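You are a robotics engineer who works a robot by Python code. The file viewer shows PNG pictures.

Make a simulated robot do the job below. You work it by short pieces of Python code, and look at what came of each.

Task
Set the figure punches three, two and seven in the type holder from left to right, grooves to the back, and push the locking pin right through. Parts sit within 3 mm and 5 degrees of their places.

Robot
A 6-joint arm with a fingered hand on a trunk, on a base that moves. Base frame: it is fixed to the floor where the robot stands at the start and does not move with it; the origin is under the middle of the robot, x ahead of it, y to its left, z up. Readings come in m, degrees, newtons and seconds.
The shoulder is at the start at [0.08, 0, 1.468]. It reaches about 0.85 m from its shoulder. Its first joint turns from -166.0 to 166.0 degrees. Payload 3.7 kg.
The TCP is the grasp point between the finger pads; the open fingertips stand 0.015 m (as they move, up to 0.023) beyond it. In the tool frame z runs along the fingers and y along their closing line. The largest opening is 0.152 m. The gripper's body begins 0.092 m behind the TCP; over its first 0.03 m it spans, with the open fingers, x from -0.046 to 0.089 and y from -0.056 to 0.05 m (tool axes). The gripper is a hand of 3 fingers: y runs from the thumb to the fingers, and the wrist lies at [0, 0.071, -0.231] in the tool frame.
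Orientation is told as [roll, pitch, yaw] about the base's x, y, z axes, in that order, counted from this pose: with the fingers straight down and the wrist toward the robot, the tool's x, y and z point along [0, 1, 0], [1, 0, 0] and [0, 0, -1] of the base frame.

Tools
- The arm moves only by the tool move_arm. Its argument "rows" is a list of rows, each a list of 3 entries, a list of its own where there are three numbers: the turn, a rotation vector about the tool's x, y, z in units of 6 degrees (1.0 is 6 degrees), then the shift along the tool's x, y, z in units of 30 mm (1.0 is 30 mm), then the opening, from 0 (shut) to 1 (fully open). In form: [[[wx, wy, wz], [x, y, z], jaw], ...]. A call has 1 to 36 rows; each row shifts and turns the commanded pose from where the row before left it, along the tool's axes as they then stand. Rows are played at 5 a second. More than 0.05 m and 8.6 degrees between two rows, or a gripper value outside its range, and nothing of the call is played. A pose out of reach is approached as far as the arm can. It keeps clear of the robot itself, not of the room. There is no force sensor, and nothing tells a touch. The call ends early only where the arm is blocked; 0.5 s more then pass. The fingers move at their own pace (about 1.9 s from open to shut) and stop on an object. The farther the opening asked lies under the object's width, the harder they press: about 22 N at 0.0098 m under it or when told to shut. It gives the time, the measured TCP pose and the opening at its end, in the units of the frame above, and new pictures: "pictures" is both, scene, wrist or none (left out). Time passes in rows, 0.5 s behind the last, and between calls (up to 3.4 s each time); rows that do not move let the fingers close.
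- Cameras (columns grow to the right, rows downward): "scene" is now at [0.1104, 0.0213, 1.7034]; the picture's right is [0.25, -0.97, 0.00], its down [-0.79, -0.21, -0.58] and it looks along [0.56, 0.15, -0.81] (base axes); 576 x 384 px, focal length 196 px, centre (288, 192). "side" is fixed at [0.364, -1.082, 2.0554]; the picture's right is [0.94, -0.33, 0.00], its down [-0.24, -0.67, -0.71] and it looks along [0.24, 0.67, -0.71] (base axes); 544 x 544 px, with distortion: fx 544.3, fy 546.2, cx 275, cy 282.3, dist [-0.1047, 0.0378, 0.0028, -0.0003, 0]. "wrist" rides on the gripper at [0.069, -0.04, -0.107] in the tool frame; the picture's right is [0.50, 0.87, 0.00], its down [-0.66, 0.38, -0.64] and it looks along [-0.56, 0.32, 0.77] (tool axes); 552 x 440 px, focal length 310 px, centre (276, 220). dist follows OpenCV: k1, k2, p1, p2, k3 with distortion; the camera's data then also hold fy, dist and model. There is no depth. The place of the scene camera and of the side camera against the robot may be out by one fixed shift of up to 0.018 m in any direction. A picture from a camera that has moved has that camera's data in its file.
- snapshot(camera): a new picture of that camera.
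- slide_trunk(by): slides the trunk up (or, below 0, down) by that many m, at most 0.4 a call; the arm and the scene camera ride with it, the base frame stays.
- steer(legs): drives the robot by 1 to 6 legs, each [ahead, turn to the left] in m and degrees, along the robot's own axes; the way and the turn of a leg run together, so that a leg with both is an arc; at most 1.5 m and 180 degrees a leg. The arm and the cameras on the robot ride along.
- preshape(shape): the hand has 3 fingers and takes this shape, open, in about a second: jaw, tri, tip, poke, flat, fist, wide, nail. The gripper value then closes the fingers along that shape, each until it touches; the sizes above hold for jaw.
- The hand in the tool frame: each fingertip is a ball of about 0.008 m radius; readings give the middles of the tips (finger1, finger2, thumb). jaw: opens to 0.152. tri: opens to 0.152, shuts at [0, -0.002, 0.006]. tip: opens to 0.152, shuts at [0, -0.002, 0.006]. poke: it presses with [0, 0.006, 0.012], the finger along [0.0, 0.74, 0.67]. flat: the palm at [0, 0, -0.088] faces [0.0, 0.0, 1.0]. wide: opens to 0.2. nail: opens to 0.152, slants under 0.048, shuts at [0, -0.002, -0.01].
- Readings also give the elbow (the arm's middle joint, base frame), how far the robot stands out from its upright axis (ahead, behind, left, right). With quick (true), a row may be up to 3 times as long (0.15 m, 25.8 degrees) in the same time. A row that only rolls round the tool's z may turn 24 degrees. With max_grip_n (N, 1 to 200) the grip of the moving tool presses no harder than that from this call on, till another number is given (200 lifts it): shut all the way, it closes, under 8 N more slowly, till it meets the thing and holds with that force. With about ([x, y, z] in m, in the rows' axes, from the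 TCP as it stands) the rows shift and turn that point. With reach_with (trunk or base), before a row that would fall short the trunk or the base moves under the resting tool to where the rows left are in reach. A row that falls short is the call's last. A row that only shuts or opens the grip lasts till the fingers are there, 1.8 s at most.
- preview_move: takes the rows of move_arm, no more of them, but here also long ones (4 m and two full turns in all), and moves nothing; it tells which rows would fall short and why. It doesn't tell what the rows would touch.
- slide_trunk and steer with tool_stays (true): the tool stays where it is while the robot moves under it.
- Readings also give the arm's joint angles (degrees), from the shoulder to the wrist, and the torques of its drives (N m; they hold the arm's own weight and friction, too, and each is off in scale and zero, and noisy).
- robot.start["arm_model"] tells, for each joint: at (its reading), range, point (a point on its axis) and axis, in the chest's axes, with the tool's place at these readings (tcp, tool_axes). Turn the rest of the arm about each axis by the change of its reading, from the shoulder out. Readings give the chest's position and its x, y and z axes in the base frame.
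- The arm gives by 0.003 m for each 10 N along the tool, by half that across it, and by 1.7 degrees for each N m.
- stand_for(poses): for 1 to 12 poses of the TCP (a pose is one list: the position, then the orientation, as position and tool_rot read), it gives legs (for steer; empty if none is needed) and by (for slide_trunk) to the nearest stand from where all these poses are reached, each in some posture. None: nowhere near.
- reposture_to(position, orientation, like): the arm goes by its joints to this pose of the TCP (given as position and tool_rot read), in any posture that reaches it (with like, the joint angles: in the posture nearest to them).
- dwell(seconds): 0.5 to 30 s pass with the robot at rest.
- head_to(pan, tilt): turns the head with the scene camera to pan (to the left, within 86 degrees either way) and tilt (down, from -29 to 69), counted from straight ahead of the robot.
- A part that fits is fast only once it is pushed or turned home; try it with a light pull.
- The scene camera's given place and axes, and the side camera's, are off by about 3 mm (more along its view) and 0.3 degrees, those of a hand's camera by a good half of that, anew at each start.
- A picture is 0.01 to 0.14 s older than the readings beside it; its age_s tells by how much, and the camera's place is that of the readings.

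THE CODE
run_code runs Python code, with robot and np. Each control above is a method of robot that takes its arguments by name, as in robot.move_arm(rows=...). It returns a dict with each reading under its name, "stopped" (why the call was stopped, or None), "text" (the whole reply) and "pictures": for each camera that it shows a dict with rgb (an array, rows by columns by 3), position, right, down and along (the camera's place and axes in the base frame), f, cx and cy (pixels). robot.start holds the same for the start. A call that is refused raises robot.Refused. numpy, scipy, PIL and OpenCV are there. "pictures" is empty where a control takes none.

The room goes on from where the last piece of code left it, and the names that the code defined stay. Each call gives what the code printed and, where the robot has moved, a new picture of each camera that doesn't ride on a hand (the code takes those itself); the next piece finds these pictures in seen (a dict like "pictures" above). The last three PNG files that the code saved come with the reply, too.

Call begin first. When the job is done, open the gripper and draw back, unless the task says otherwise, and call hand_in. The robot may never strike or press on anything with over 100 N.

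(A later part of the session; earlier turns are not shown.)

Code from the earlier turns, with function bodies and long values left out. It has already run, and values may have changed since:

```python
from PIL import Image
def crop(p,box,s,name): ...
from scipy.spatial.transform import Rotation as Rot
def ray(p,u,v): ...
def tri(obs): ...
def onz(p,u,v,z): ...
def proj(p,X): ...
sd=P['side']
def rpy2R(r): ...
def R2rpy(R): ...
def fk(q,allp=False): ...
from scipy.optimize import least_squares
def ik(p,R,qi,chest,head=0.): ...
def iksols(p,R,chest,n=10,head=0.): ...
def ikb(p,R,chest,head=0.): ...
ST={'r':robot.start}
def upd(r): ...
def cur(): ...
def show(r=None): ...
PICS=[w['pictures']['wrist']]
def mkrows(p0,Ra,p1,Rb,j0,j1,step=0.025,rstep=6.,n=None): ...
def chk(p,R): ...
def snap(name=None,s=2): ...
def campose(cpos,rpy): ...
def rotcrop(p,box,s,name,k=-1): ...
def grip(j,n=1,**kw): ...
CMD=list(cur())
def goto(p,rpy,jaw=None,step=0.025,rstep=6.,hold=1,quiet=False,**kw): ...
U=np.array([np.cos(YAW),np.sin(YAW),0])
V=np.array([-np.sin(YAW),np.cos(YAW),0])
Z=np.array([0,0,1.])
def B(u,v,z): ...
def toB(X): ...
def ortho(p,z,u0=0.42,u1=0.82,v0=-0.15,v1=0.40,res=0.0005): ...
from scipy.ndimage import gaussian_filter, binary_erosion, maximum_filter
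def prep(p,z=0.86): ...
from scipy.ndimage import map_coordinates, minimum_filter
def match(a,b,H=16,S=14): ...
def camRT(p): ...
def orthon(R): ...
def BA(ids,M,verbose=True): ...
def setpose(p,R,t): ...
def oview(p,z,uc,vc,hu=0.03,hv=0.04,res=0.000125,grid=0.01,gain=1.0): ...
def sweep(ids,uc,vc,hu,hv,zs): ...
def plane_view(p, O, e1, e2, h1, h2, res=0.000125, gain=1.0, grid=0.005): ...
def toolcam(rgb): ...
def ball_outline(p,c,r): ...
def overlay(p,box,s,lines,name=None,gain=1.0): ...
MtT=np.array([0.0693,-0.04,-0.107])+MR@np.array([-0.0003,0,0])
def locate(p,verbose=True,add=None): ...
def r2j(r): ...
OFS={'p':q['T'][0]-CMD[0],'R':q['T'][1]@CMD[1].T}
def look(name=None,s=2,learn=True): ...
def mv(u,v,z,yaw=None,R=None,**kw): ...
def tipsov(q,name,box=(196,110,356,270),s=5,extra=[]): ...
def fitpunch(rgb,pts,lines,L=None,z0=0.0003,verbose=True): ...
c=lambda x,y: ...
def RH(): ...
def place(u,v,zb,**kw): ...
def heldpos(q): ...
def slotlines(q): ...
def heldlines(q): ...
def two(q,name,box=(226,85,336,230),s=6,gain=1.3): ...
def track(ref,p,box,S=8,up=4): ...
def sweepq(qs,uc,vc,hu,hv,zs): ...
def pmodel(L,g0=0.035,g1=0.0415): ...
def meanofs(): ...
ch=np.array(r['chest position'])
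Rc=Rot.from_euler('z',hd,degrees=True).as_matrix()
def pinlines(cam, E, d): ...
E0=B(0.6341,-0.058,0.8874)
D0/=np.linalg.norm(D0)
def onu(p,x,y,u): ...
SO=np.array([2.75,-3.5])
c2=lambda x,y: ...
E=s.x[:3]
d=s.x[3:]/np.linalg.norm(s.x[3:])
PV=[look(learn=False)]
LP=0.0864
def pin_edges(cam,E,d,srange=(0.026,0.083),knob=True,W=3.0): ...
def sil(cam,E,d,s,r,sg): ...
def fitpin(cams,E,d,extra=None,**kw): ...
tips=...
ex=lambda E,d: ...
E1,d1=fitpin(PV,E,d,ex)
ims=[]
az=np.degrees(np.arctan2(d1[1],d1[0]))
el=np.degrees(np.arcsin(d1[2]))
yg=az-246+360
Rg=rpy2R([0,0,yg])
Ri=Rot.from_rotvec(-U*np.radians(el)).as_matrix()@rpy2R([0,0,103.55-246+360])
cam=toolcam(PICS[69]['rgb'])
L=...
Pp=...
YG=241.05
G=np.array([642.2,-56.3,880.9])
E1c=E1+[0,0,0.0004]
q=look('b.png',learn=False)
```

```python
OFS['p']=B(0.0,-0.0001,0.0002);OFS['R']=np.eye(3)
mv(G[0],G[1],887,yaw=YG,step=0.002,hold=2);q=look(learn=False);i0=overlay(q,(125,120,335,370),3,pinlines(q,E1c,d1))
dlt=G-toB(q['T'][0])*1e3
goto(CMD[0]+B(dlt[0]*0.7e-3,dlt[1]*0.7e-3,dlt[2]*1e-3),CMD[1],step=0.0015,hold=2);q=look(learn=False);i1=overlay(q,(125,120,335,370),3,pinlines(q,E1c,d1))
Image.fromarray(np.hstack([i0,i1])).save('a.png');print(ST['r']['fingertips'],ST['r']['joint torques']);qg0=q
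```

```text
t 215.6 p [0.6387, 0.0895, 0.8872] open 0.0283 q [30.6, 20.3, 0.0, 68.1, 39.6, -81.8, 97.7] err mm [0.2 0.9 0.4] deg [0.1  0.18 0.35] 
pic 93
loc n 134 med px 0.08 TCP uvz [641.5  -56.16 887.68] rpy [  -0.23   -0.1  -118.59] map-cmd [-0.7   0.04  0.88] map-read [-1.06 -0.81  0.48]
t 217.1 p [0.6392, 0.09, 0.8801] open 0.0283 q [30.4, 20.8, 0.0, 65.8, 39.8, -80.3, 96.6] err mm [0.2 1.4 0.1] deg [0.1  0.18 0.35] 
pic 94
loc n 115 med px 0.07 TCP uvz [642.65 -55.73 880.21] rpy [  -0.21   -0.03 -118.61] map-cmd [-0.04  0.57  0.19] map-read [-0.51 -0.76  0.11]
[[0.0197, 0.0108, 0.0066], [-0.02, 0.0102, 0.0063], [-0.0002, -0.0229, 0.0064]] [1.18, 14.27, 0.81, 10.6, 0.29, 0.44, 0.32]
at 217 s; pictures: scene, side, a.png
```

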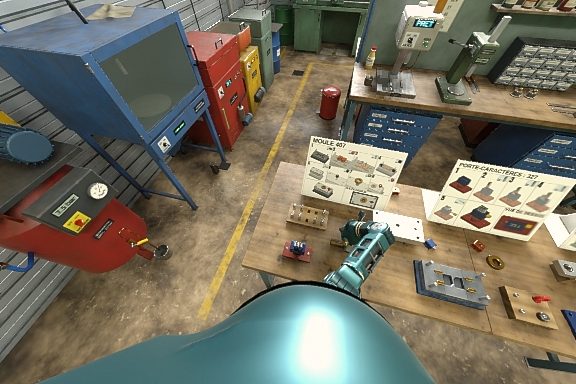

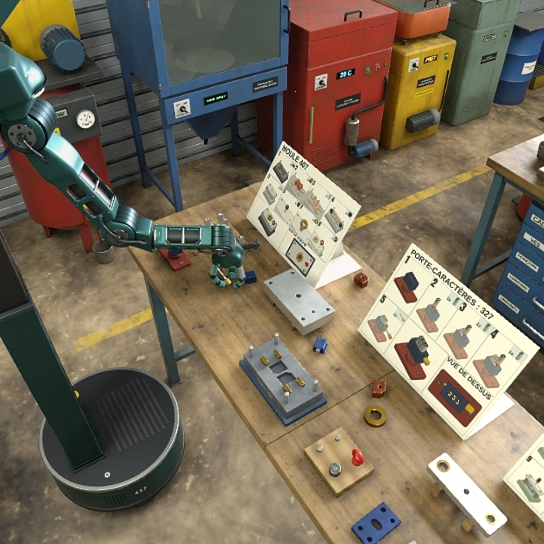

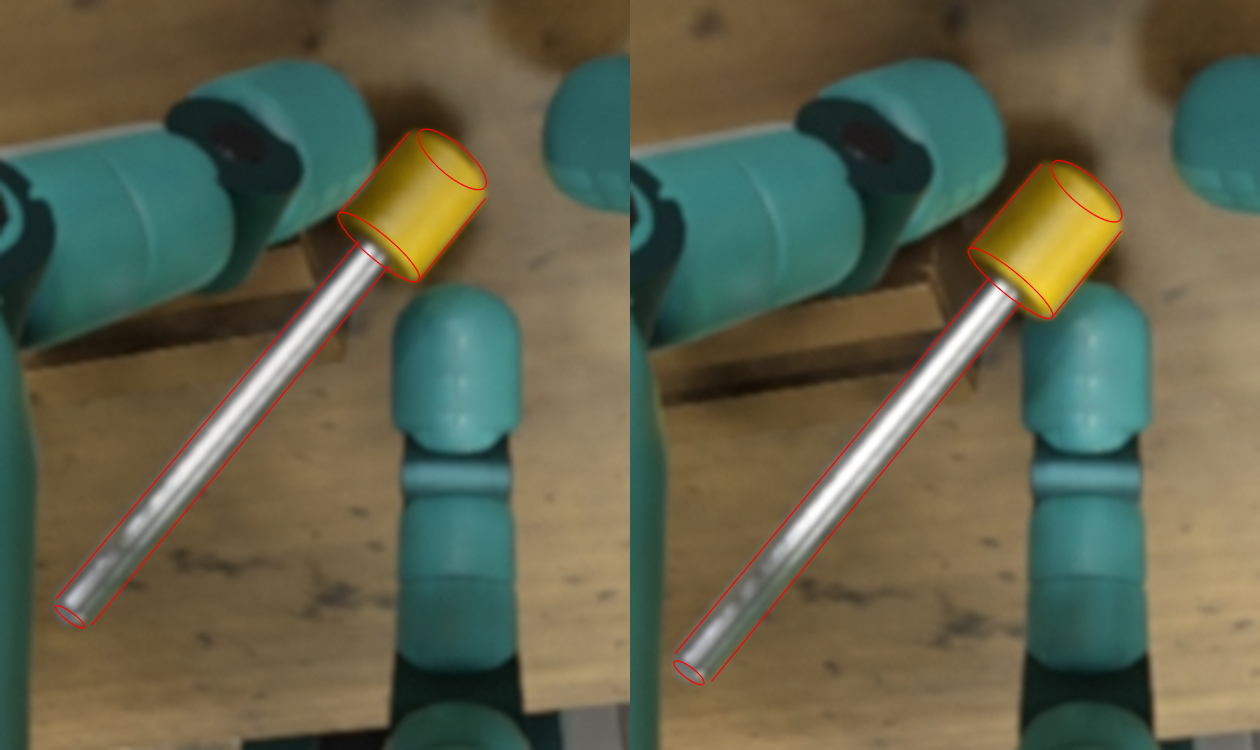

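```python
goto(CMD[0]+B(-0.0006,-0.0003,0.0002),CMD[1],hold=2);q=look(learn=False);qg0=q
i0=overlay(q,(125,120,335,370),3,pinlines(q,E1c,d1))
dl=toB(q['T'][0])*1e3-G;print(dl)
if np.abs(dl).max()<1.0:
    grip(0.0,3,max_grip_n=7);grip(0.0,4)
    q=look(learn=False);qg1=q
Image.fromarray(np.hstack([i0,overlay(q,(125,120,335,370),3,pinlines(q,E1c,d1))])).save('a.png')
```

```text
t 217.8 p [0.6391, 0.0901, 0.88] open 0.0283 q [30.4, 20.8, 0.0, 65.8, 39.8, -80.3, 96.6] err mm [ 0.6  1.9 -0.2] deg [0.1  0.18 0.35] 
pic 95
loc n 107 med px 0.07 TCP uvz [642.57 -55.72 880.23] rpy [  -0.2    -0.03 -118.61] map-cmd [0.48 0.88 0.01] map-read [-0.51 -0.87  0.23]
[ 0.3744  0.5786 -0.6733]
open 0.0133 tips [[0.0059, 0.003, 0.0046], [-0.0139, 0.0081, 0.0051], [-0.0006, -0.016, 0.0061]] p [0.639, 0.09, 0.8801] [-0.2, 0.0, -118.6] None
open 0.0137 tips [[0.0042, 0.003, 0.0039], [-0.0139, 0.0081, 0.0051], [-0.0002, -0.0162, 0.0051]] p [0.6391, 0.09, 0.88] [-0.2, 0.0, -118.6] None
pic 96
loc n 78 med px 0.08 TCP uvz [642.61 -55.78 880.24] rpy [  -0.19   -0.04 -118.6 ] map-cmd [0.51 0.82 0.02] map-read [-0.46 -0.83  0.24]
at 221 s; pictures: scene, side, a.png
```

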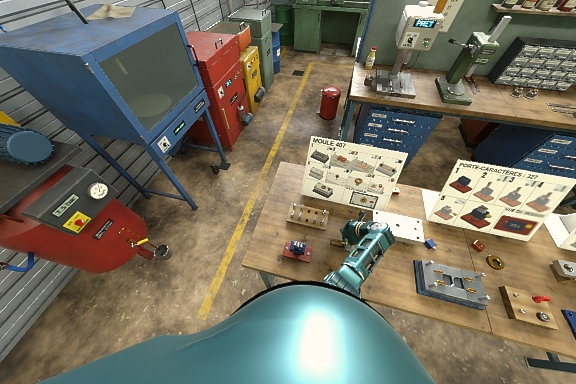

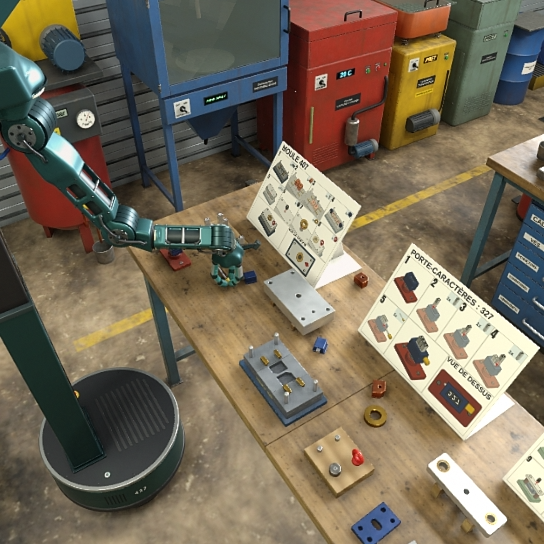

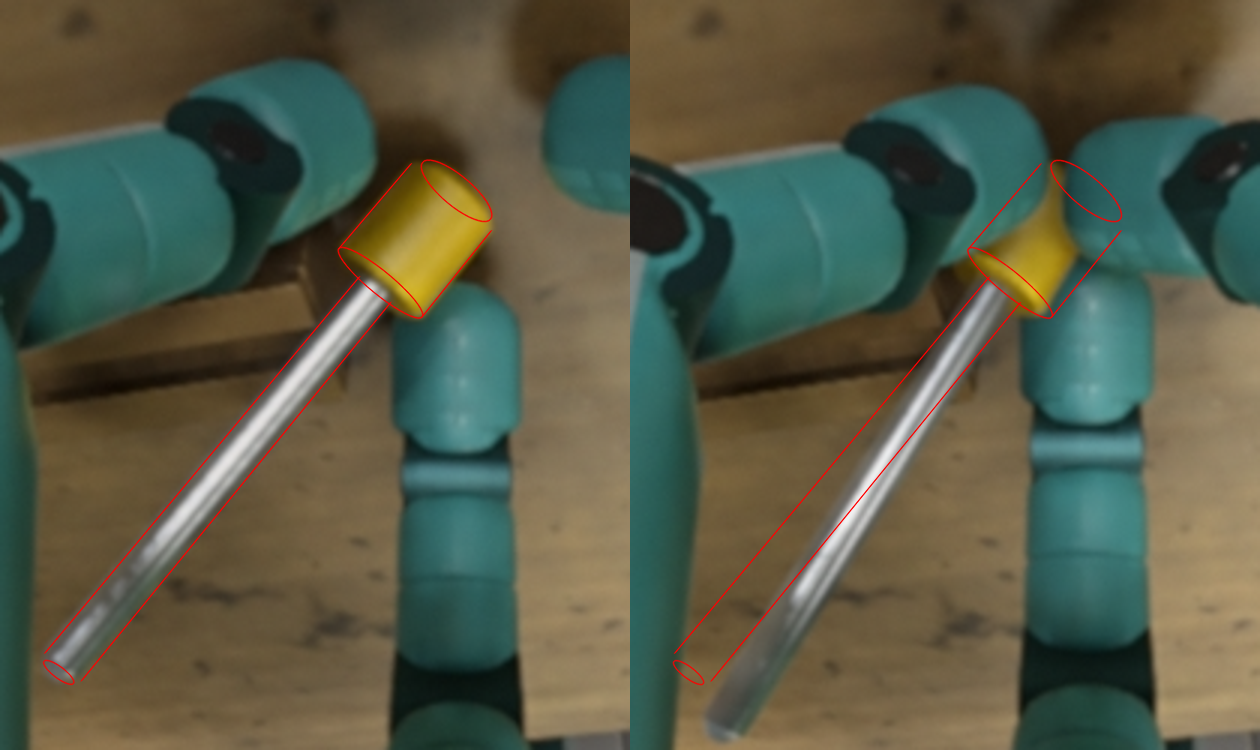

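```python
q=look(learn=False);print(track(qg1,q,(150,340,175,372)))
overlay(q,(215,150,305,250),8,[],'a.png',gain=1.3)
overlay(q,(135,310,205,390),8,[],'b.png',gain=1.3)
ss=seen['side'];crop(ss,(195,235,265,295),12,'c.png')
```

```text
pic 97
loc n 89 med px 0.08 TCP uvz [642.6  -55.77 880.24] rpy [  -0.18   -0.04 -118.61] map-cmd [0.51 0.83 0.02] map-read [-0.46 -0.82  0.24]
(np.float64(0.0), np.float64(0.0), 1.0)
at 221 s; pictures: a.png, b.png, c.png
```

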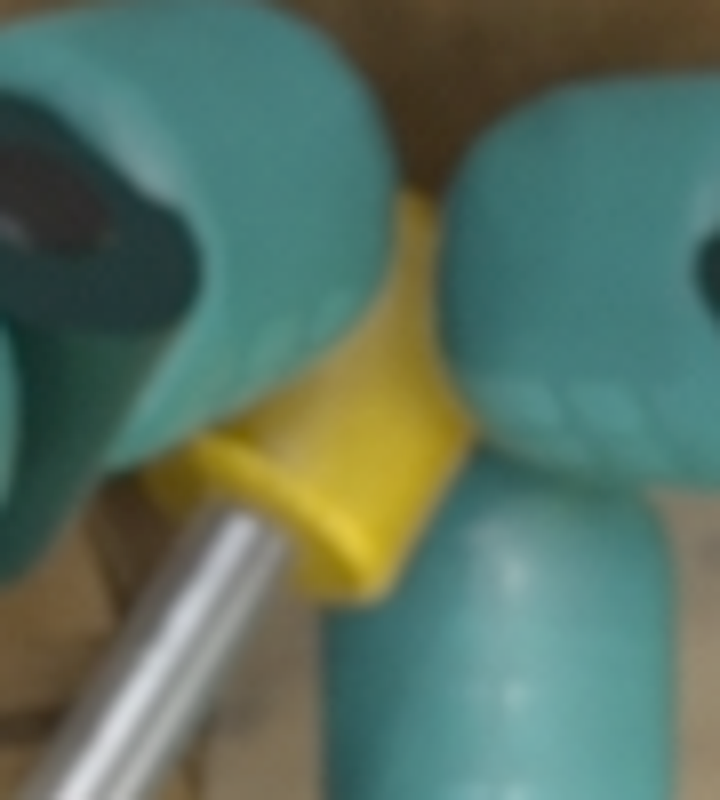

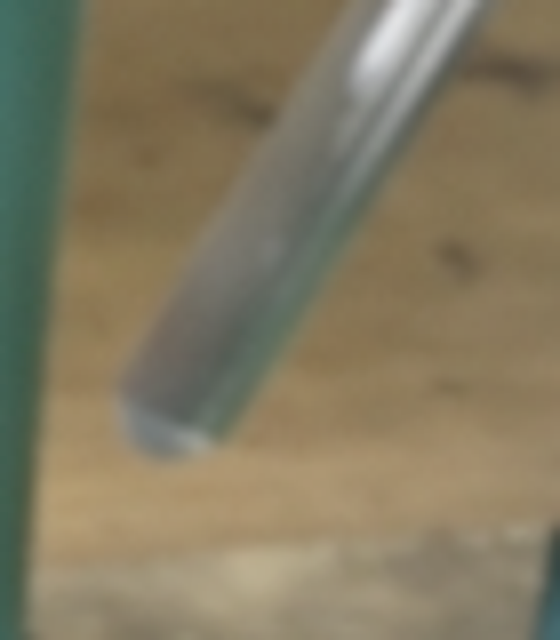

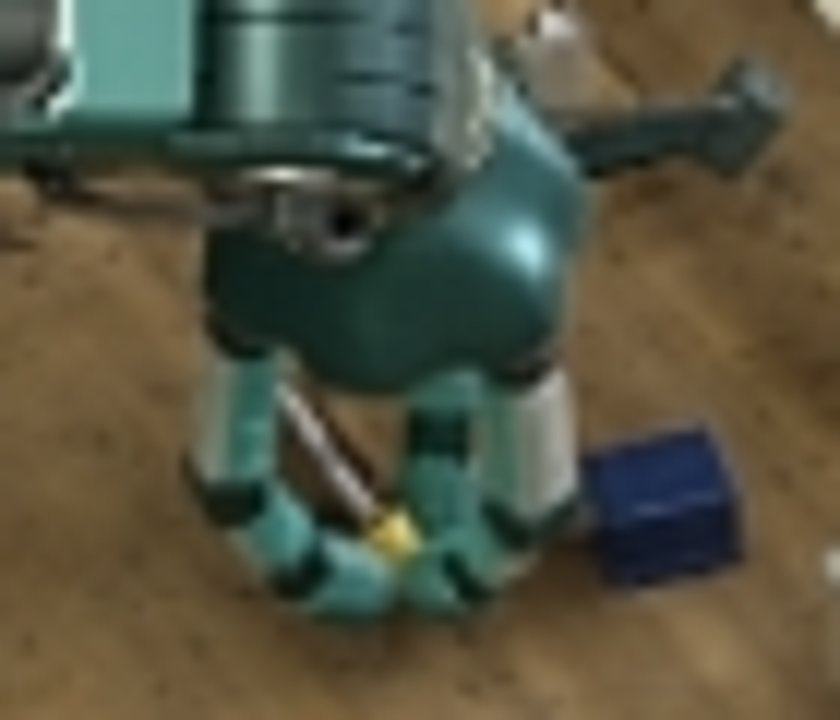

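```python
def tcam(p):
    cam=toolcam(p['rgb']);cam['position']=MtT;return cam
Tp,TR=q['T'];Et=TR.T@(E1c-Tp);dt=TR.T@d1;print('before: tool E',Et*1e3,'d',dt)
cam=tcam(q);tipsT=np.array(ST['r']['fingertips'])
def dist(E,d,c): return np.linalg.norm(np.cross(c-E,d))
def mkex(cam,tip,base,tipsT):
    def ex(E,d):
        return np.r_[(proj(cam,E+d*0.0860)[0]-tip)/0.3,(proj(cam,E+d*0.020)[0]-base)/0.4,(dist(E,d,tipsT[1])-dist(E,d,tipsT[2]))/0.0006]
    return ex
ex=mkex(cam,np.array([135+170/8,310+430/8]),np.array([215+257/8,150+520/8]),tipsT)
s=least_squares(lambda y:np.r_[ex(y[:3],y[3:]/np.linalg.norm(y[3:])),(np.linalg.norm(y[3:])-1)*100],np.r_[Et,dt],x_scale=[1e-3]*3+[1e-2]*3)
Eh,dh=s.x[:3],s.x[3:]/np.linalg.norm(s.x[3:])
Eh,dh=fitpin([cam],Eh,dh,ex,knob=False)
def rep(Eh,dh): print('tool E',np.round(Eh*1e3,2),'elev',round(np.degrees(np.arcsin(-dh[2])),2),'theta',round(np.degrees(np.arctan2(dh[1],dh[0])),2),'tip',np.round((Eh+dh*LP)*1e3,2))
rep(Eh,dh);print([(round(dist(Eh,dh,c_)*1e3,1),round((c_-Eh)@dh*1e3,1)) for c_ in tipsT]);print('world E',toB(Tp+TR@Eh),toB(TR@dh))
overlay(cam,(125,140,335,385),4,pinlines(cam,Eh,dh),'a.png');
```

```text
before: tool E [ 0.2544 -0.1289 13.3357] d [-0.6634 -0.3127 -0.6798]
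n [55] rms 1.04
tool E [-3.27 -3.48 15.99] elev 57.39 theta -155.54 tip [-45.66 -22.76 -56.79]
[(np.float64(14.8), np.float64(5.1)), (np.float64(15.0), np.float64(11.8)), (np.float64(13.4), np.float64(10.5))]
world E [ 0.6424 -0.051   0.8643] [-0.217   0.4909  0.8437]
at 221 s; pictures: a.png
```

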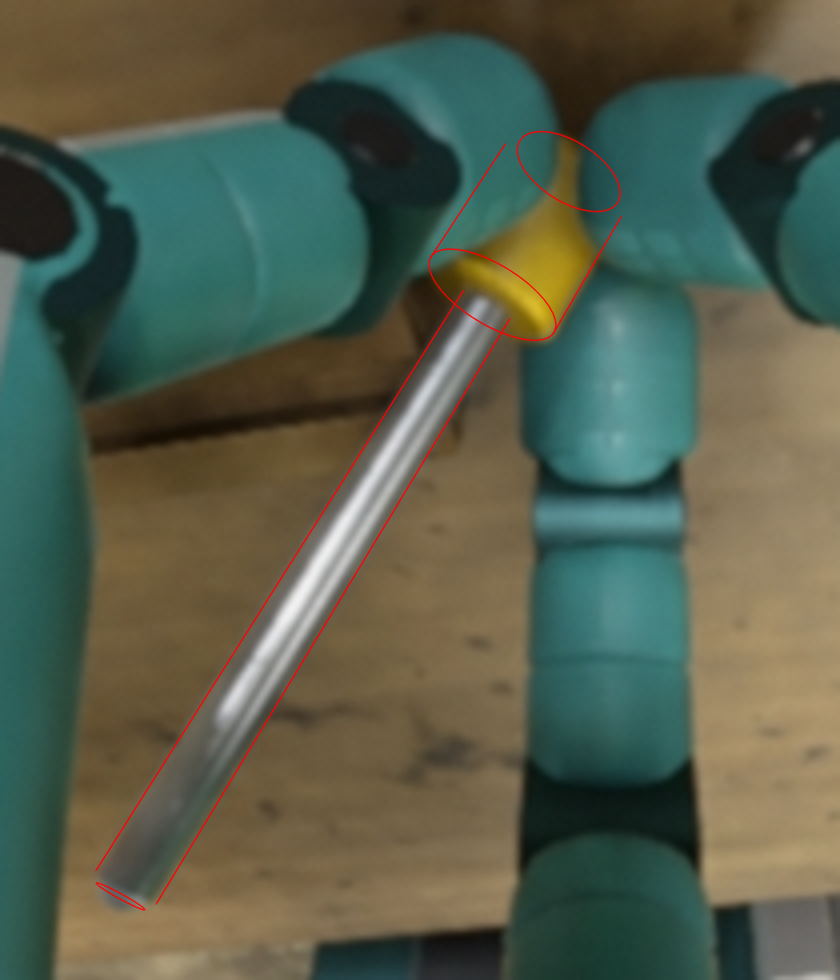

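```python
grip(0.06,4);grip(0.06,4)
q=look(learn=False);cam=tcam(q);i0=overlay(cam,(125,140,335,385),3,pinlines(cam,Eh,dh))
r=upd(robot.dwell(seconds=2));p=snap();i1=overlay(p,(125,140,335,385),3,pinlines(cam,Eh,dh));print(r['fingertips'])
Image.fromarray(np.hstack([i0,i1])).save('a.png')
```

```text
open 0.0141 tips [[0.0045, 0.0022, 0.0035], [-0.0125, 0.0077, 0.0052], [-0.0002, -0.0162, 0.0051]] p [0.6391, 0.0898, 0.88] [-0.2, 0.0, -118.6] None
open 0.0147 tips [[0.0051, 0.0027, 0.0036], [-0.0125, 0.0077, 0.0052], [-0.0003, -0.0143, 0.0041]] p [0.6389, 0.0898, 0.8798] [-0.2, 0.0, -118.6] None
pic 98
loc n 88 med px 0.08 TCP uvz [642.46 -55.92 880.07] rpy [  -0.2    -0.04 -118.61] map-cmd [ 0.37  0.68 -0.15] map-read [-0.36 -0.82  0.27]
pic 99
[[0.0045, 0.0031, 0.0037], [-0.0125, 0.0077, 0.0052], [-0.0003, -0.0143, 0.0041]]
at 225 s; pictures: scene, side, a.png
```

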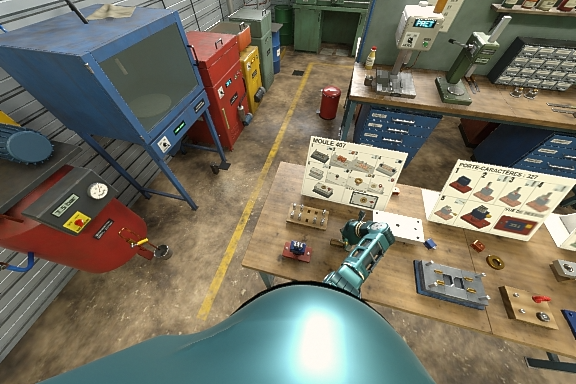

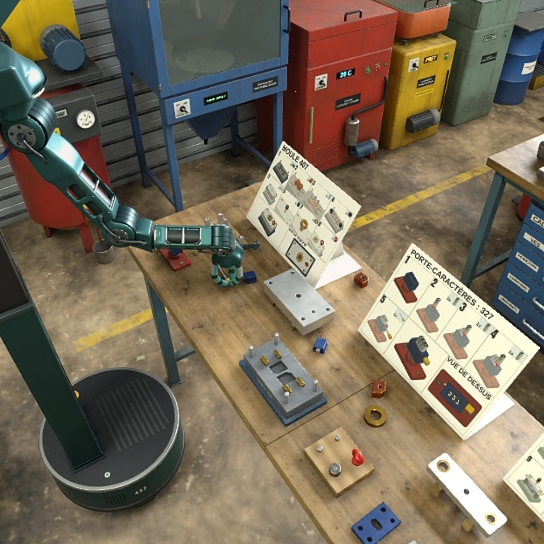

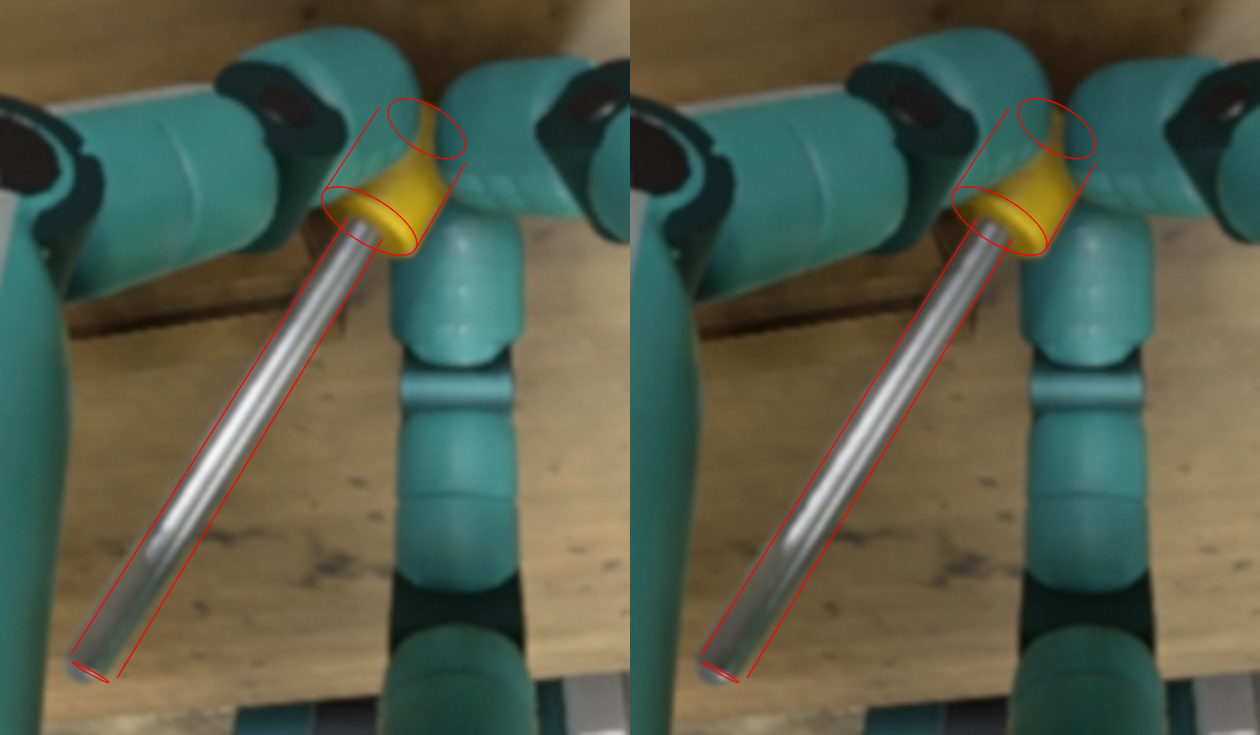

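```python
grip(0.0,3,max_grip_n=7)
goto(CMD[0]+B(0.001,-0.003,0.004),CMD[1],step=0.0015,hold=2)
p=snap();i0=overlay(p,(125,140,335,385),3,pinlines(cam,Eh,dh));print(ST['r']['fingertips'])
tr=track(q,p,(238,200,268,228));print(tr)
if abs(tr[0])<2 and abs(tr[1])<2:
    goto(CMD[0]+B(0,-0.002,0.035),CMD[1],step=0.004,hold=2)
q=look(learn=False);i1=overlay(q,(125,140,335,385),3,pinlines(cam,Eh,dh));print(ST['r']['fingertips'])
Image.fromarray(np.hstack([i0,i1])).save('a.png')
```

```text
open 0.0152 tips [[0.0047, 0.0031, 0.0037], [-0.0125, 0.0077, 0.0052], [-0.0003, -0.0143, 0.0041]] p [0.6391, 0.0899, 0.8798] [-0.2, 0.0, -118.6] None
t 228.0 p [0.6399, 0.0863, 0.8845] open 0.0151 q [30.9, 21.0, 0.0, 66.2, 39.8, -81.1, 96.7] err mm [-0.3  0.8  0.3] deg [0.1  0.18 0.35] 
pic 100
[[0.0041, 0.0031, 0.0033], [-0.0125, 0.0077, 0.0052], [-0.0003, -0.0143, 0.0041]]
(np.float64(-0.25), np.float64(0.25), 0.98)
t 230.7 p [0.6417, 0.0855, 0.9197] open 0.0152 q [31.1, 20.2, 0.0, 75.2, 39.2, -87.2, 102.1] err mm [1.1 2.  0.5] deg [ 0.14  0.04 -0.25] 
pic 101
loc n 119 med px 0.07 TCP uvz [642.42 -61.51 919.43] rpy [  -0.12   -0.01 -119.12] map-cmd [-0.67  0.09  0.21] map-read [-2.17 -1.59 -0.27]
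[[0.0055, 0.0026, 0.0046], [-0.0125, 0.0077, 0.0052], [-0.0003, -0.0143, 0.0041]]
at 231 s; pictures: scene, side, a.png
```

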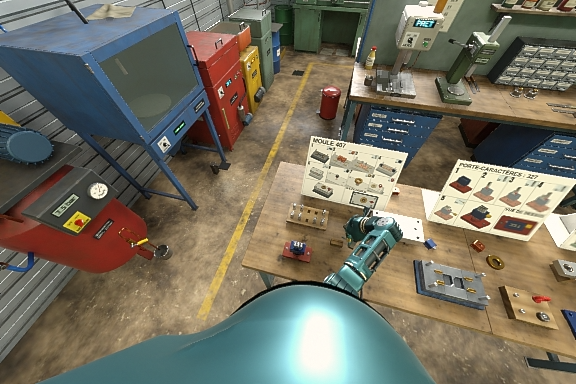

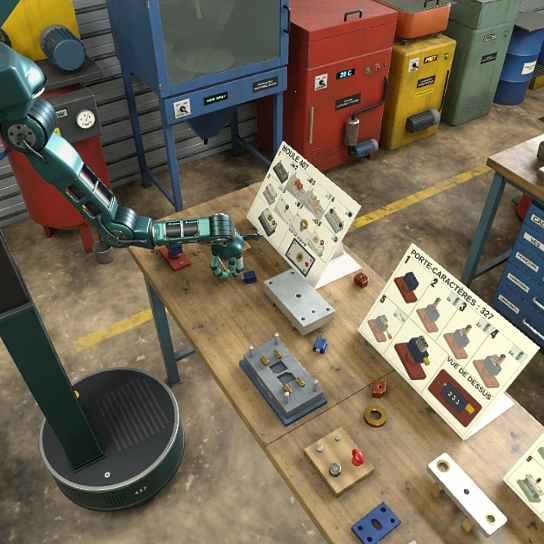

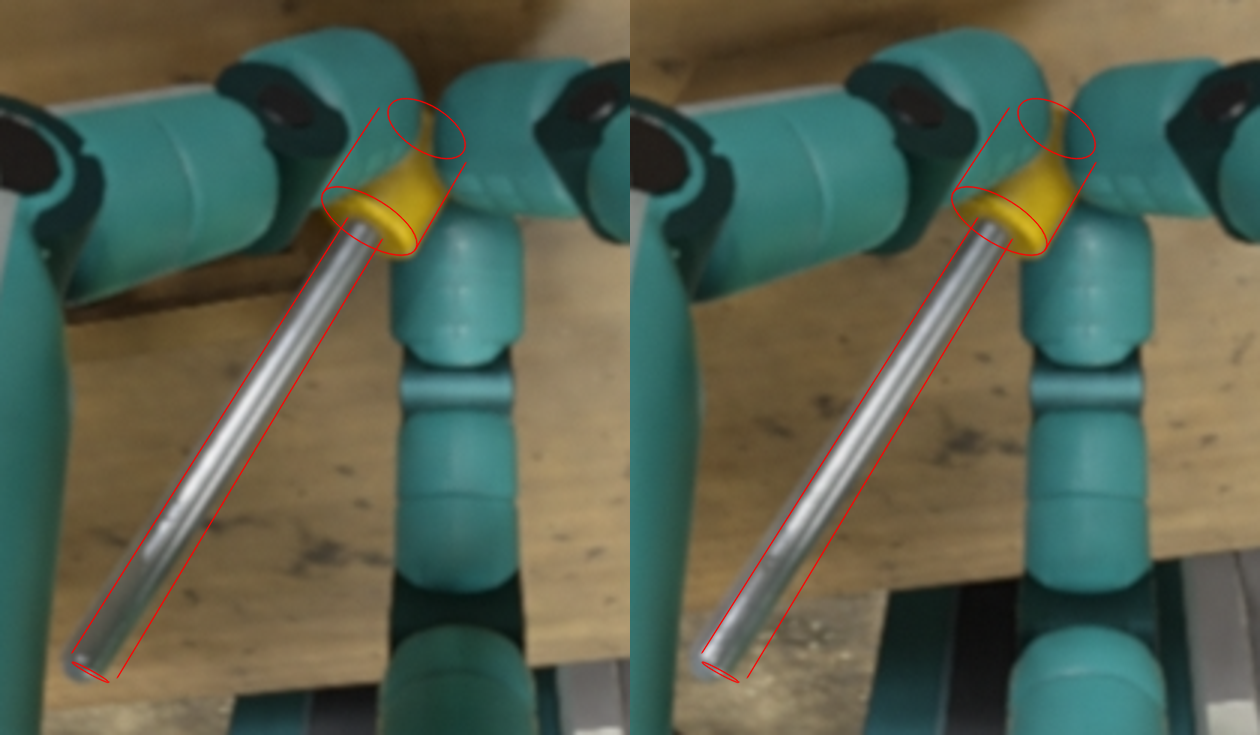

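```python
def endpoint(cam,Eh,dh,s0=0.080,s1=0.092):
    # image place of the tip's end along the axis, by the steel/wood colour step
    rgb=np.asarray(cam['rgb']).astype(float);ss=np.arange(s0,s1,0.0001);xy=proj(cam,Eh+ss[:,None]*dh)
    v=map_coordinates(rgb[...,0]-rgb[...,2],[xy[:,1]-.5,xy[:,0]-.5],order=3);g=np.gradient(gaussian_filter(v,4));k=np.abs(g).argmax();return ss[k],xy[k]
cam=tcam(q);tipsT=np.array([[0.0046,0.0028,0.0037],[-0.0130,0.0078,0.0052],[-0.0003,-0.0152,0.0047]])
ex=mkex(cam,np.array([135+170/8-1.7,310+430/8-0.6]),np.array([215+257/8-0.6,150+520/8+0.3]),tipsT)
Eh,dh=fitpin([cam],Eh,dh,ex,knob=False);rep(Eh,dh)
def pinR(dh,dw,roll=0.):
    # tool orientation that lays dh along dw with the tool's -z in the vertical plane (then rolled)
    def fr(a,up): b=up-a*(a@up);b/=np.linalg.norm(b);return np.stack([a,b,np.cross(a,b)],1)
    return Rot.from_rotvec(dw*np.radians(roll)).as_matrix()@fr(dw,Z)@fr(dh,-Z).T
def handpts(tips):
    out=[]
    for t,a in zip(tips,(30,150,-90)):
        e=np.array([np.cos(np.radians(a)),np.sin(np.radians(a)),0]);r0=t@e
        J=[np.array(t),e*(r0+0.017)+[0,0,-0.0075],e*(r0*0.7+0.038)+[0,0,-0.039],e*0.044+[0,0,-0.09]]
        for k in range(3):
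            for w in np.linspace(0,1,6): out.append((J[k]*(1-w)+J[k+1]*w,0.010 if k<2 else 0.012,'f%d_%d'%(a,k)))
    for a in range(0,360,15):
        e=np.array([np.cos(np.radians(a)),np.sin(np.radians(a)),0])
        for z in (-0.10,-0.12,-0.14): out.append((e*0.038+[0,0,z],0.010,'palm'))
    for w in np.linspace(0,1,5): out.append((np.array([0,0,-0.15])*(1-w)+np.array([0,0.071,-0.231])*w,0.048,'wrist'))
    out.append((np.array([0.075,-0.043,-0.115]),0.02,'cam'));return out
BOX={'cradle':([622,-34.3,862],[645.8,17.2,887.4]),'rack':([682,36,862],[783,235,878]),'rackp':([700,64,862],[766,220,916]),'holder':([535.7,119.7,900],[570.7,181,937]),'punches':([545,132,930],[561.3,169,962.3]),'base':([526,92,862],[580,208,875]),'blue':([682,-90,862],[730,-50,885]),'table':([440,-400,800],[900,370,862.1])}
def clear(p,R,tips):
    res={}
    for c_,r_,n_ in handpts(tips):
        b=toB(p+R@c_)*1e3
        for k,(lo,hi) in BOX.items():
            dd=np.linalg.norm(np.maximum(np.maximum(np.array(lo)-b,b-np.array(hi)),0))-r_*1e3
            if k not in res or dd<res[k][0]: res[k]=(round(float(dd),1),n_)
    return {k:v for k,v in res.items() if v[0]<40}
Ew=B(0.6341,-0.0560,0.8874)
for roll in (-8,0,8):
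    R=pinR(dh,D0,roll);p=Ew-R@Eh;print(roll,chk(p,R),chk(p+[0,0,0.06],R),clear(p,R,tipsT),[np.round(toB(p+R@t)*1e3,1) for t in tipsT])
```

```text
n [50] rms 1.35
tool E [-5.54 -3.21 17.01] elev 63.24 theta -146.19 tip [-37.86 -24.85 -60.14]
-8 (array([ -8.,   6.,   0.,  68., -55., -47., 167.]), np.float64(0.0)) (array([ -8.,   3.,   0.,  86., -46., -57., 153.]), np.float64(0.0)) {'cradle': (-1.2, 'f-90_0'), 'rack': (24.7, 'f-90_2'), 'rackp': (26.6, 'f-90_2'), 'holder': (12.2, 'wrist'), 'punches': (-0.0, 'wrist'), 'blue': (20.7, 'f-90_0'), 'table': (15.4, 'f150_1')} [array([632.4, -49.4, 903.8]), array([620.2, -45.5, 890.7]), array([646.3, -43.9, 892.6])]
0 (array([ -8.,  10.,   0.,  66., -48., -53., 157.]), np.float64(0.0)) (array([ -8.,   7.,   0.,  84., -41., -63., 145.]), np.float64(0.0)) {'cradle': (-1.9, 'f-90_0'), 'rack': (19.4, 'f-90_2'), 'rackp': (21.6, 'f-90_2'), 'holder': (23.0, 'wrist'), 'punches': (13.9, 'wrist'), 'blue': (19.8, 'f-90_0'), 'table': (16.0, 'f-90_0')} [array([634.7, -49.4, 903.9]), array([620.8, -45.5, 892.6]), array([646.9, -43.9, 890.9])]
8 (array([ -7.,  13.,   0.,  63., -43., -58., 150.]), np.float64(0.0)) (array([ -7.,  10.,   0.,  80., -38., -69., 139.]), np.float64(0.0)) {'cradle': (-2.1, 'f-90_0'), 'rack': (14.3, 'f-90_2'), 'rackp': (17.9, 'f-90_2'), 'holder': (33.8, 'wrist'), 'punches': (28.1, 'wrist'), 'blue': (19.8, 'f-90_1'), 'table': (12.2, 'f-90_0')} [array([637. , -49.4, 903.6]), array([621.6, -45.5, 894.4]), array([647.3, -43.9, 889. ])]
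at 231 s; pictures: none, as the robot has not moved
```

```python
Eh=np.array([-3.0,-3.4,14.8])/1e3;el_,th_=np.radians(57),np.radians(-154.5);dh=np.array([np.cos(el_)*np.cos(th_),np.cos(el_)*np.sin(th_),-np.sin(el_)])
goto(CMD[0]+[0,0,0.04],CMD[1],step=0.008,hold=0)
ssA=robot.snapshot(camera='side')['pictures']['side'];qA=look(learn=False)
R=pinR(dh,D0,2);p=B(0.634,-0.075,0.95)-R@Eh
for a in np.linspace(0,1,5):
    Rm=CMD[1]@Rot.from_rotvec(Rot.from_matrix(CMD[1].T@R).as_rotvec()*a).as_matrix();pm=CMD[0]*(1-a)+p*a;print(chk(pm,Rm),clear(pm,Rm,tipsT))
goto(p,R,rstep=3.5,hold=3)
q=look('a.png',learn=False);print(ST['r']['fingertips'],track(qA,q,(238,200,268,228)))
ssB=robot.snapshot(camera='side')['pictures']['side']
Image.fromarray(np.hstack([overlay(s_,(180,205,260,295),7,[]) for s_ in (ssA,ssB)])).save('b.png')
```

```text
t 232.4 p [0.6398, 0.0848, 0.9581] open 0.0152 q [31.1, 20.4, 0.0, 83.6, 39.3, -93.9, 107.5] err mm [-0.8  1.3 -1.1] deg [ 0.14  0.04 -0.25] 
pic 102
loc n 120 med px 0.06 TCP uvz [642.12 -61.38 959.48] rpy [  -0.1    -0.01 -119.1 ] map-cmd [-0.97  0.22  0.26] map-read [-0.46 -1.2   1.38]
(array([ 31.,  20.,   0.,  84.,  39., -94., 107.]), np.float64(0.0)) {}
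(array([ 24.,  13.,   0.,  95.,  25., -86., 112.]), np.float64(0.0)) {}
(array([ 16.,   8.,   0.,  99.,   8., -76., 118.]), np.float64(0.0)) {}
(array([  6.,   6.,   0.,  97., -13., -67., 129.]), np.float64(0.0)) {}
(array([ -2.,   6.,   0.,  88., -36., -61., 146.]), np.float64(0.0)) {}
t 237.1 p [0.6309, 0.0793, 0.9607] open 0.0146 q [-2.1, 6.0, 0.0, 87.8, -36.0, -60.6, 145.8] err mm [-0.2  1.3 -0.9] deg [-0.24  0.1   0.14] 
pic 103
loc n 57 med px 0.1 TCP uvz [632.27 -65.67 960.93] rpy [  53.9   -23.41 -152.11] map-cmd [-0.33 -0.8  -0.68] map-read [-0.41 -2.12  0.23]
[[0.0039, 0.0029, 0.0039], [-0.0125, 0.0077, 0.0052], [-0.0003, -0.0143, 0.0041]] (np.float64(1.0), np.float64(-1.0), 0.82)
at 237 s; pictures: scene, side, a.png, b.png
```

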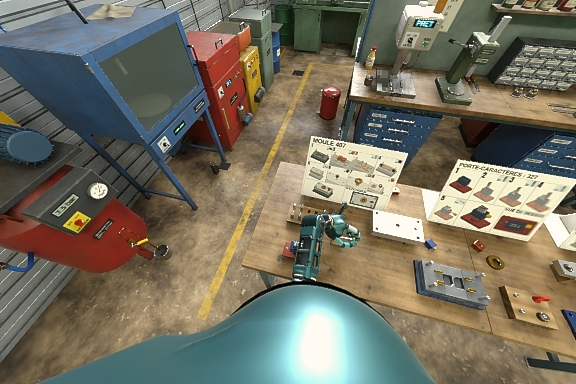

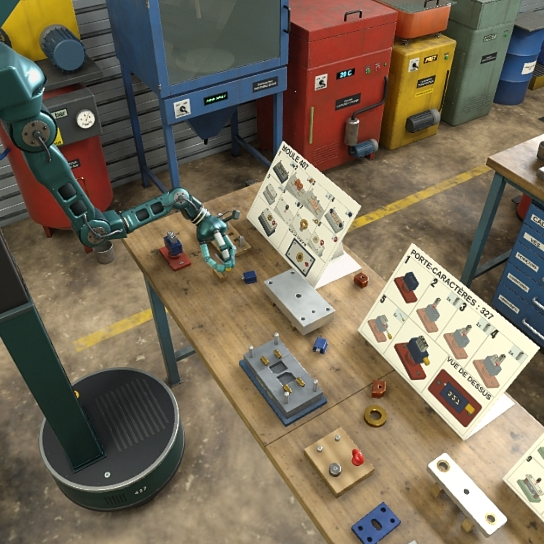

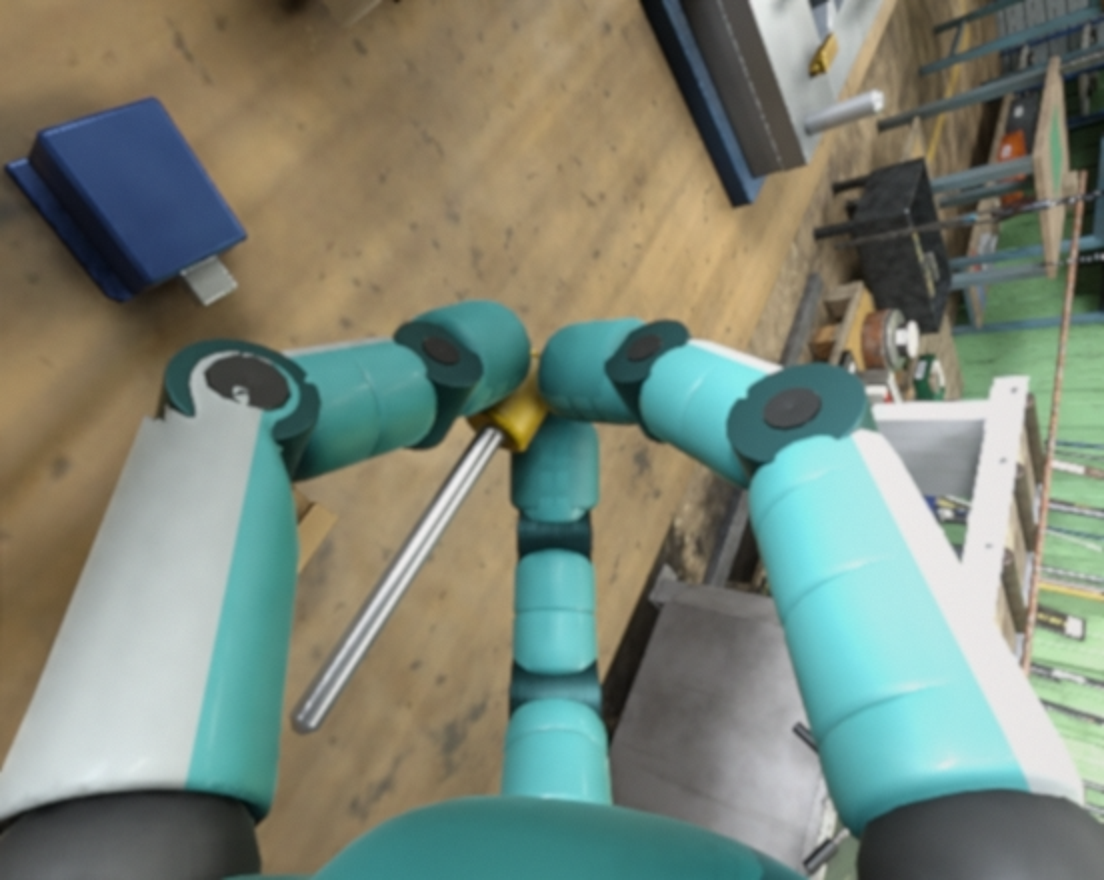

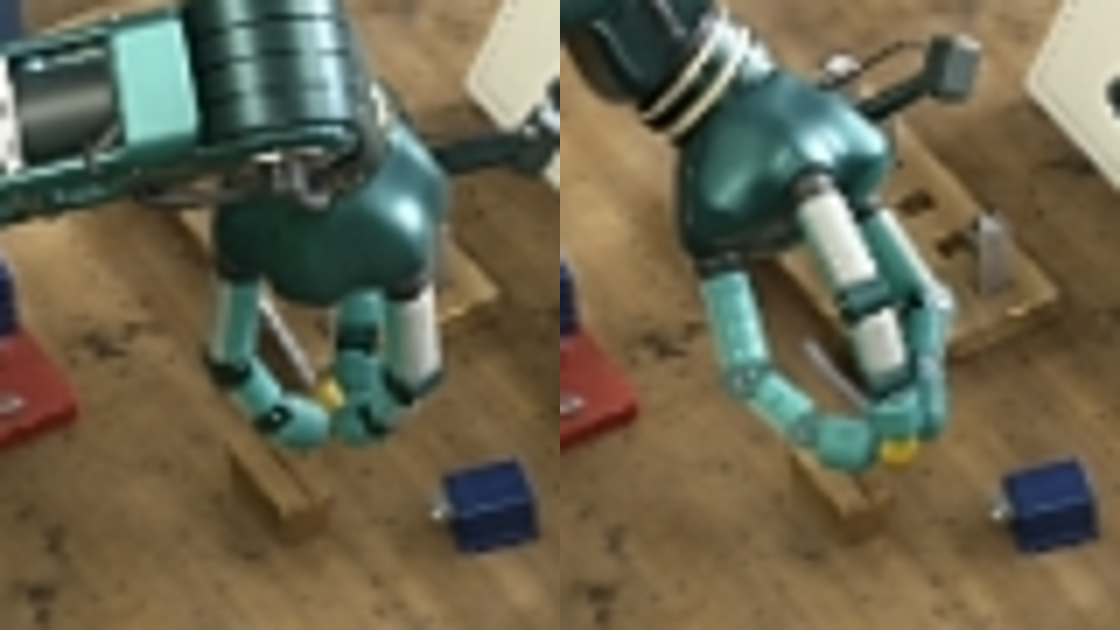

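```python
def sideavg(n=4):
    ps=[robot.snapshot(camera='side')['pictures']['side'] for _ in range(n)];p=dict(ps[0]);p['rgb']=np.mean([np.asarray(x['rgb'],float) for x in ps],0).round();return p
def sshift(p,SO): p=dict(p);p['cx']=p['cx']-SO[0];p['cy']=p['cy']-SO[1];return p
ssB=sideavg()
def spin(cam,E,d):
    return [proj(cam,np.array([E+d*0.02,E+d*LP]))]+pinlines(cam,E,d)[:3]
def cradle(cam): return [(proj(cam,np.array([B(0.622,0.0172,0.8872),B(0.622,-0.0343,0.8872),B(0.6458,-0.0343,0.8872),B(0.6458,0.0172,0.8872),B(0.622,0.0172,0.8872)])),(0,255,0))]
Tp,TR=q['T']
a=sshift(sd,SO);b=sshift(ssB,SO)
Image.fromarray(np.hstack([overlay(a,(206,248,238,290),20,spin(a,E0,D0)+cradle(a)),overlay(b,(206,248,238,290),20,spin(b,Tp+TR@Eh,TR@dh)+cradle(b))])).save('a.png')
cam=tcam(q)
Image.fromarray(np.hstack([overlay(cam,(215,170,295,250),7,pinlines(cam,Eh,dh),gain=1.2),overlay(cam,(130,305,210,385),7,pinlines(cam,Eh,dh),gain=1.2)])).save('b.png')
```

```text
at 237 s; pictures: a.png, b.png
```

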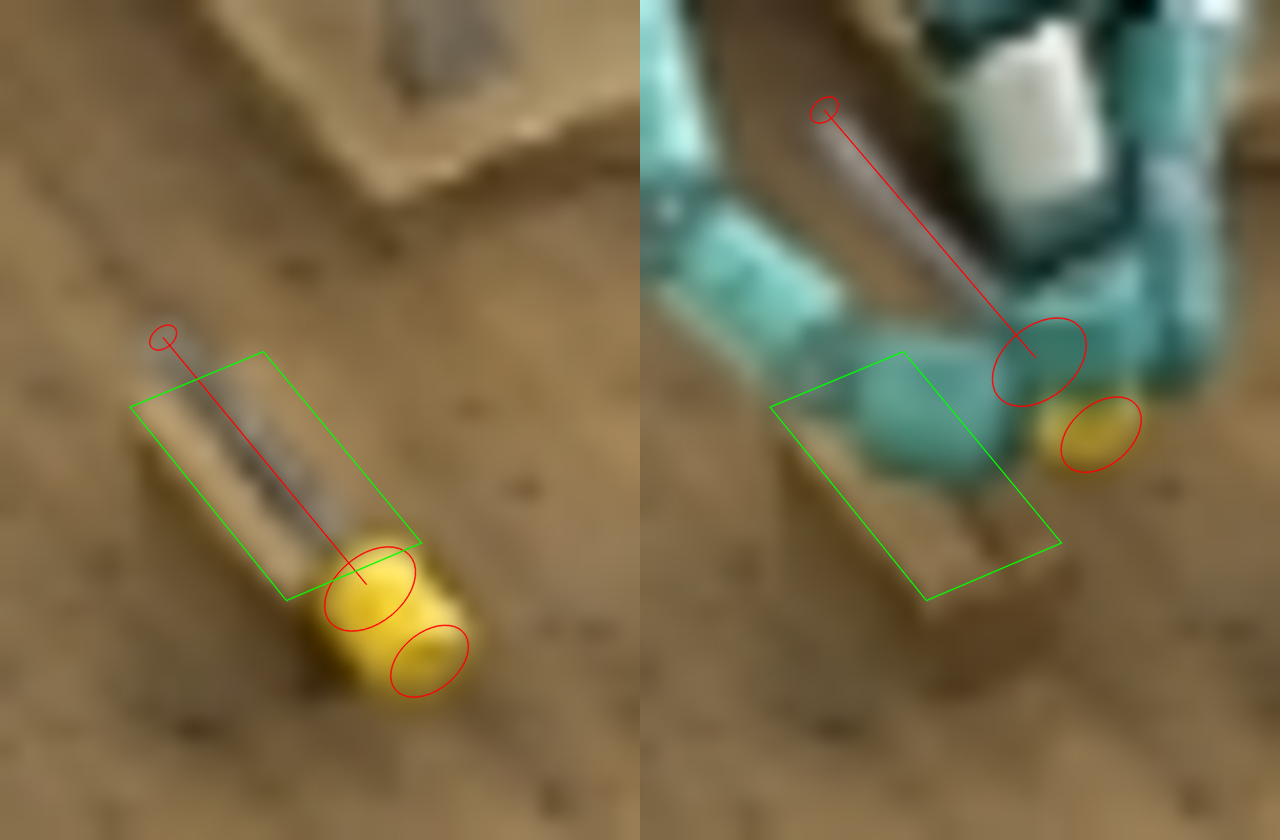

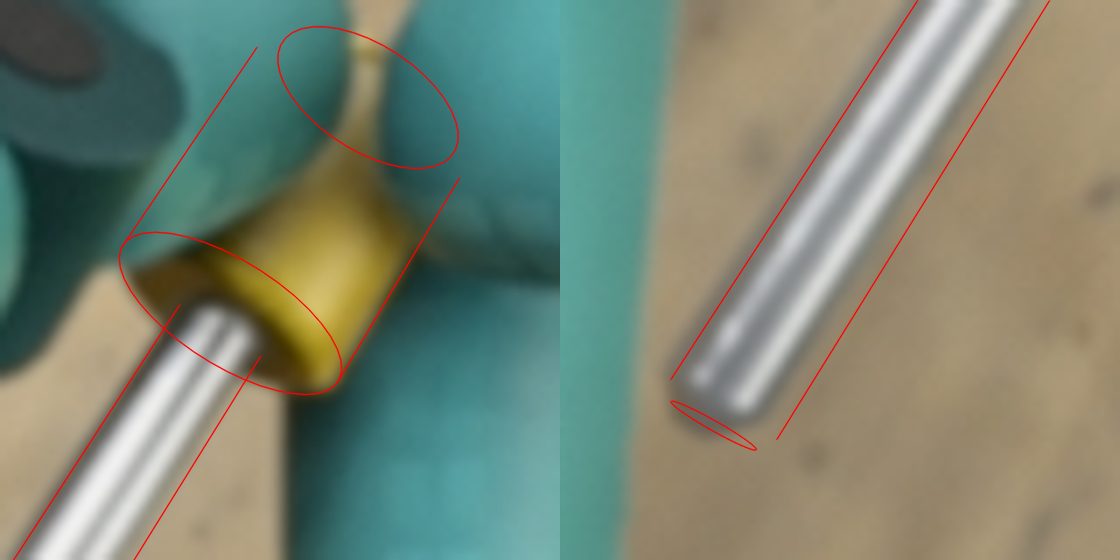

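```python
SO=np.array([2.65,-3.75]);b=sshift(ssB,SO)
def lined(cam,E,d,uv):
    a,b_=proj(cam,np.array([E+d*0.02,E+d*0.08]));t=(b_-a)/np.linalg.norm(b_-a);return t[0]*(uv[1]-a[1])-t[1]*(uv[0]-a[0])
def ex(E,d):
    Ew_,dw=Tp+TR@E,TR@d
    return np.r_[(proj(cam,E+d*0.0862)[0]-[130+(708-560)/7,305+420/7])/0.4,(proj(cam,E+d*0.020)[0]-[215+225/7,170+325/7])/0.5,(dist(E,d,tipsT[1])-dist(E,d,tipsT[2]))/0.0008,
      lined(b,Ew_,dw,(215.5,255.0))/0.2,lined(b,Ew_,dw,(222.75,262.5))/0.2,(proj(b,Ew_)[0]-[228.7,269.8])/0.3,(proj(b,Ew_+dw*LP)[0]-[215.0,254.1])/0.5]
s=least_squares(lambda y:np.r_[ex(y[:3],y[3:]/np.linalg.norm(y[3:])),lined(cam,y[:3],y[3:]/np.linalg.norm(y[3:]),(215+72/7,170+560/7))/0.3,lined(cam,y[:3],y[3:]/np.linalg.norm(y[3:]),(130+(976-560)/7,305))/0.3,(np.linalg.norm(y[3:])-1)*100],np.r_[Eh,dh],x_scale=[1e-3]*3+[1e-2]*3)
Eh,dh=s.x[:3],s.x[3:]/np.linalg.norm(s.x[3:]);rep(Eh,dh);print(np.round(s.fun,1));print([(round(dist(Eh,dh,c_)*1e3,1),round((c_-Eh)@dh*1e3,1)) for c_ in tipsT])
for roll in (-4,0,4):
    R=pinR(dh,D0,roll);p=Ew-R@Eh;print(roll,chk(p,R),clear(p,R,tipsT),[np.round(toB(p+R@t)*1e3,1) for t in tipsT])
```

```text
tool E [-2.66 -3.2  14.39] elev 55.52 theta -154.92 tip [-46.97 -23.93 -56.83]
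[-0.1 -1.5 -1.2  2.4  2.7 -1.6  0.6  1.4  0.1  0.4  0.2  0.6  0.9  0. ]
[(np.float64(13.8), np.float64(3.6)), (np.float64(14.4), np.float64(10.2)), (np.float64(12.3), np.float64(9.7))]
-4 (array([ -5.,   5.,   0.,  74., -47., -47., 166.]), np.float64(0.0)) {'cradle': (-0.7, 'f150_0'), 'rack': (34.7, 'f-90_2'), 'rackp': (33.5, 'f-90_2'), 'holder': (30.9, 'wrist'), 'punches': (20.3, 'wrist'), 'blue': (18.7, 'f-90_0'), 'table': (13.7, 'f150_1')} [array([630.8, -52.4, 900.8]), array([619.7, -45.8, 887.7]), array([645.7, -46.3, 891.3])]
0 (array([ -5.,   7.,   0.,  73., -43., -50., 161.]), np.float64(0.0)) {'cradle': (-0.6, 'f150_0'), 'rack': (32.3, 'f-90_2'), 'rackp': (30.0, 'f-90_2'), 'holder': (36.0, 'wrist'), 'punches': (26.6, 'wrist'), 'blue': (17.9, 'f-90_0'), 'table': (15.6, 'f150_0')} [array([631.7, -52.4, 901. ]), array([619.7, -45.8, 888.7]), array([645.9, -46.3, 890.5])]
4 (array([ -4.,   9.,   0.,  72., -41., -53., 157.]), np.float64(0.0)) {'cradle': (-0.6, 'f-90_0'), 'rack': (29.7, 'f-90_2'), 'rackp': (26.8, 'f-90_2'), 'punches': (33.3, 'wrist'), 'blue': (17.4, 'f-90_1'), 'table': (17.5, 'f-90_0')} [array([632.7, -52.4, 901.1]), array([619.9, -45.8, 889.7]), array([646.1, -46.3, 889.6])]
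at 237 s; pictures: none, as the robot has not moved
```

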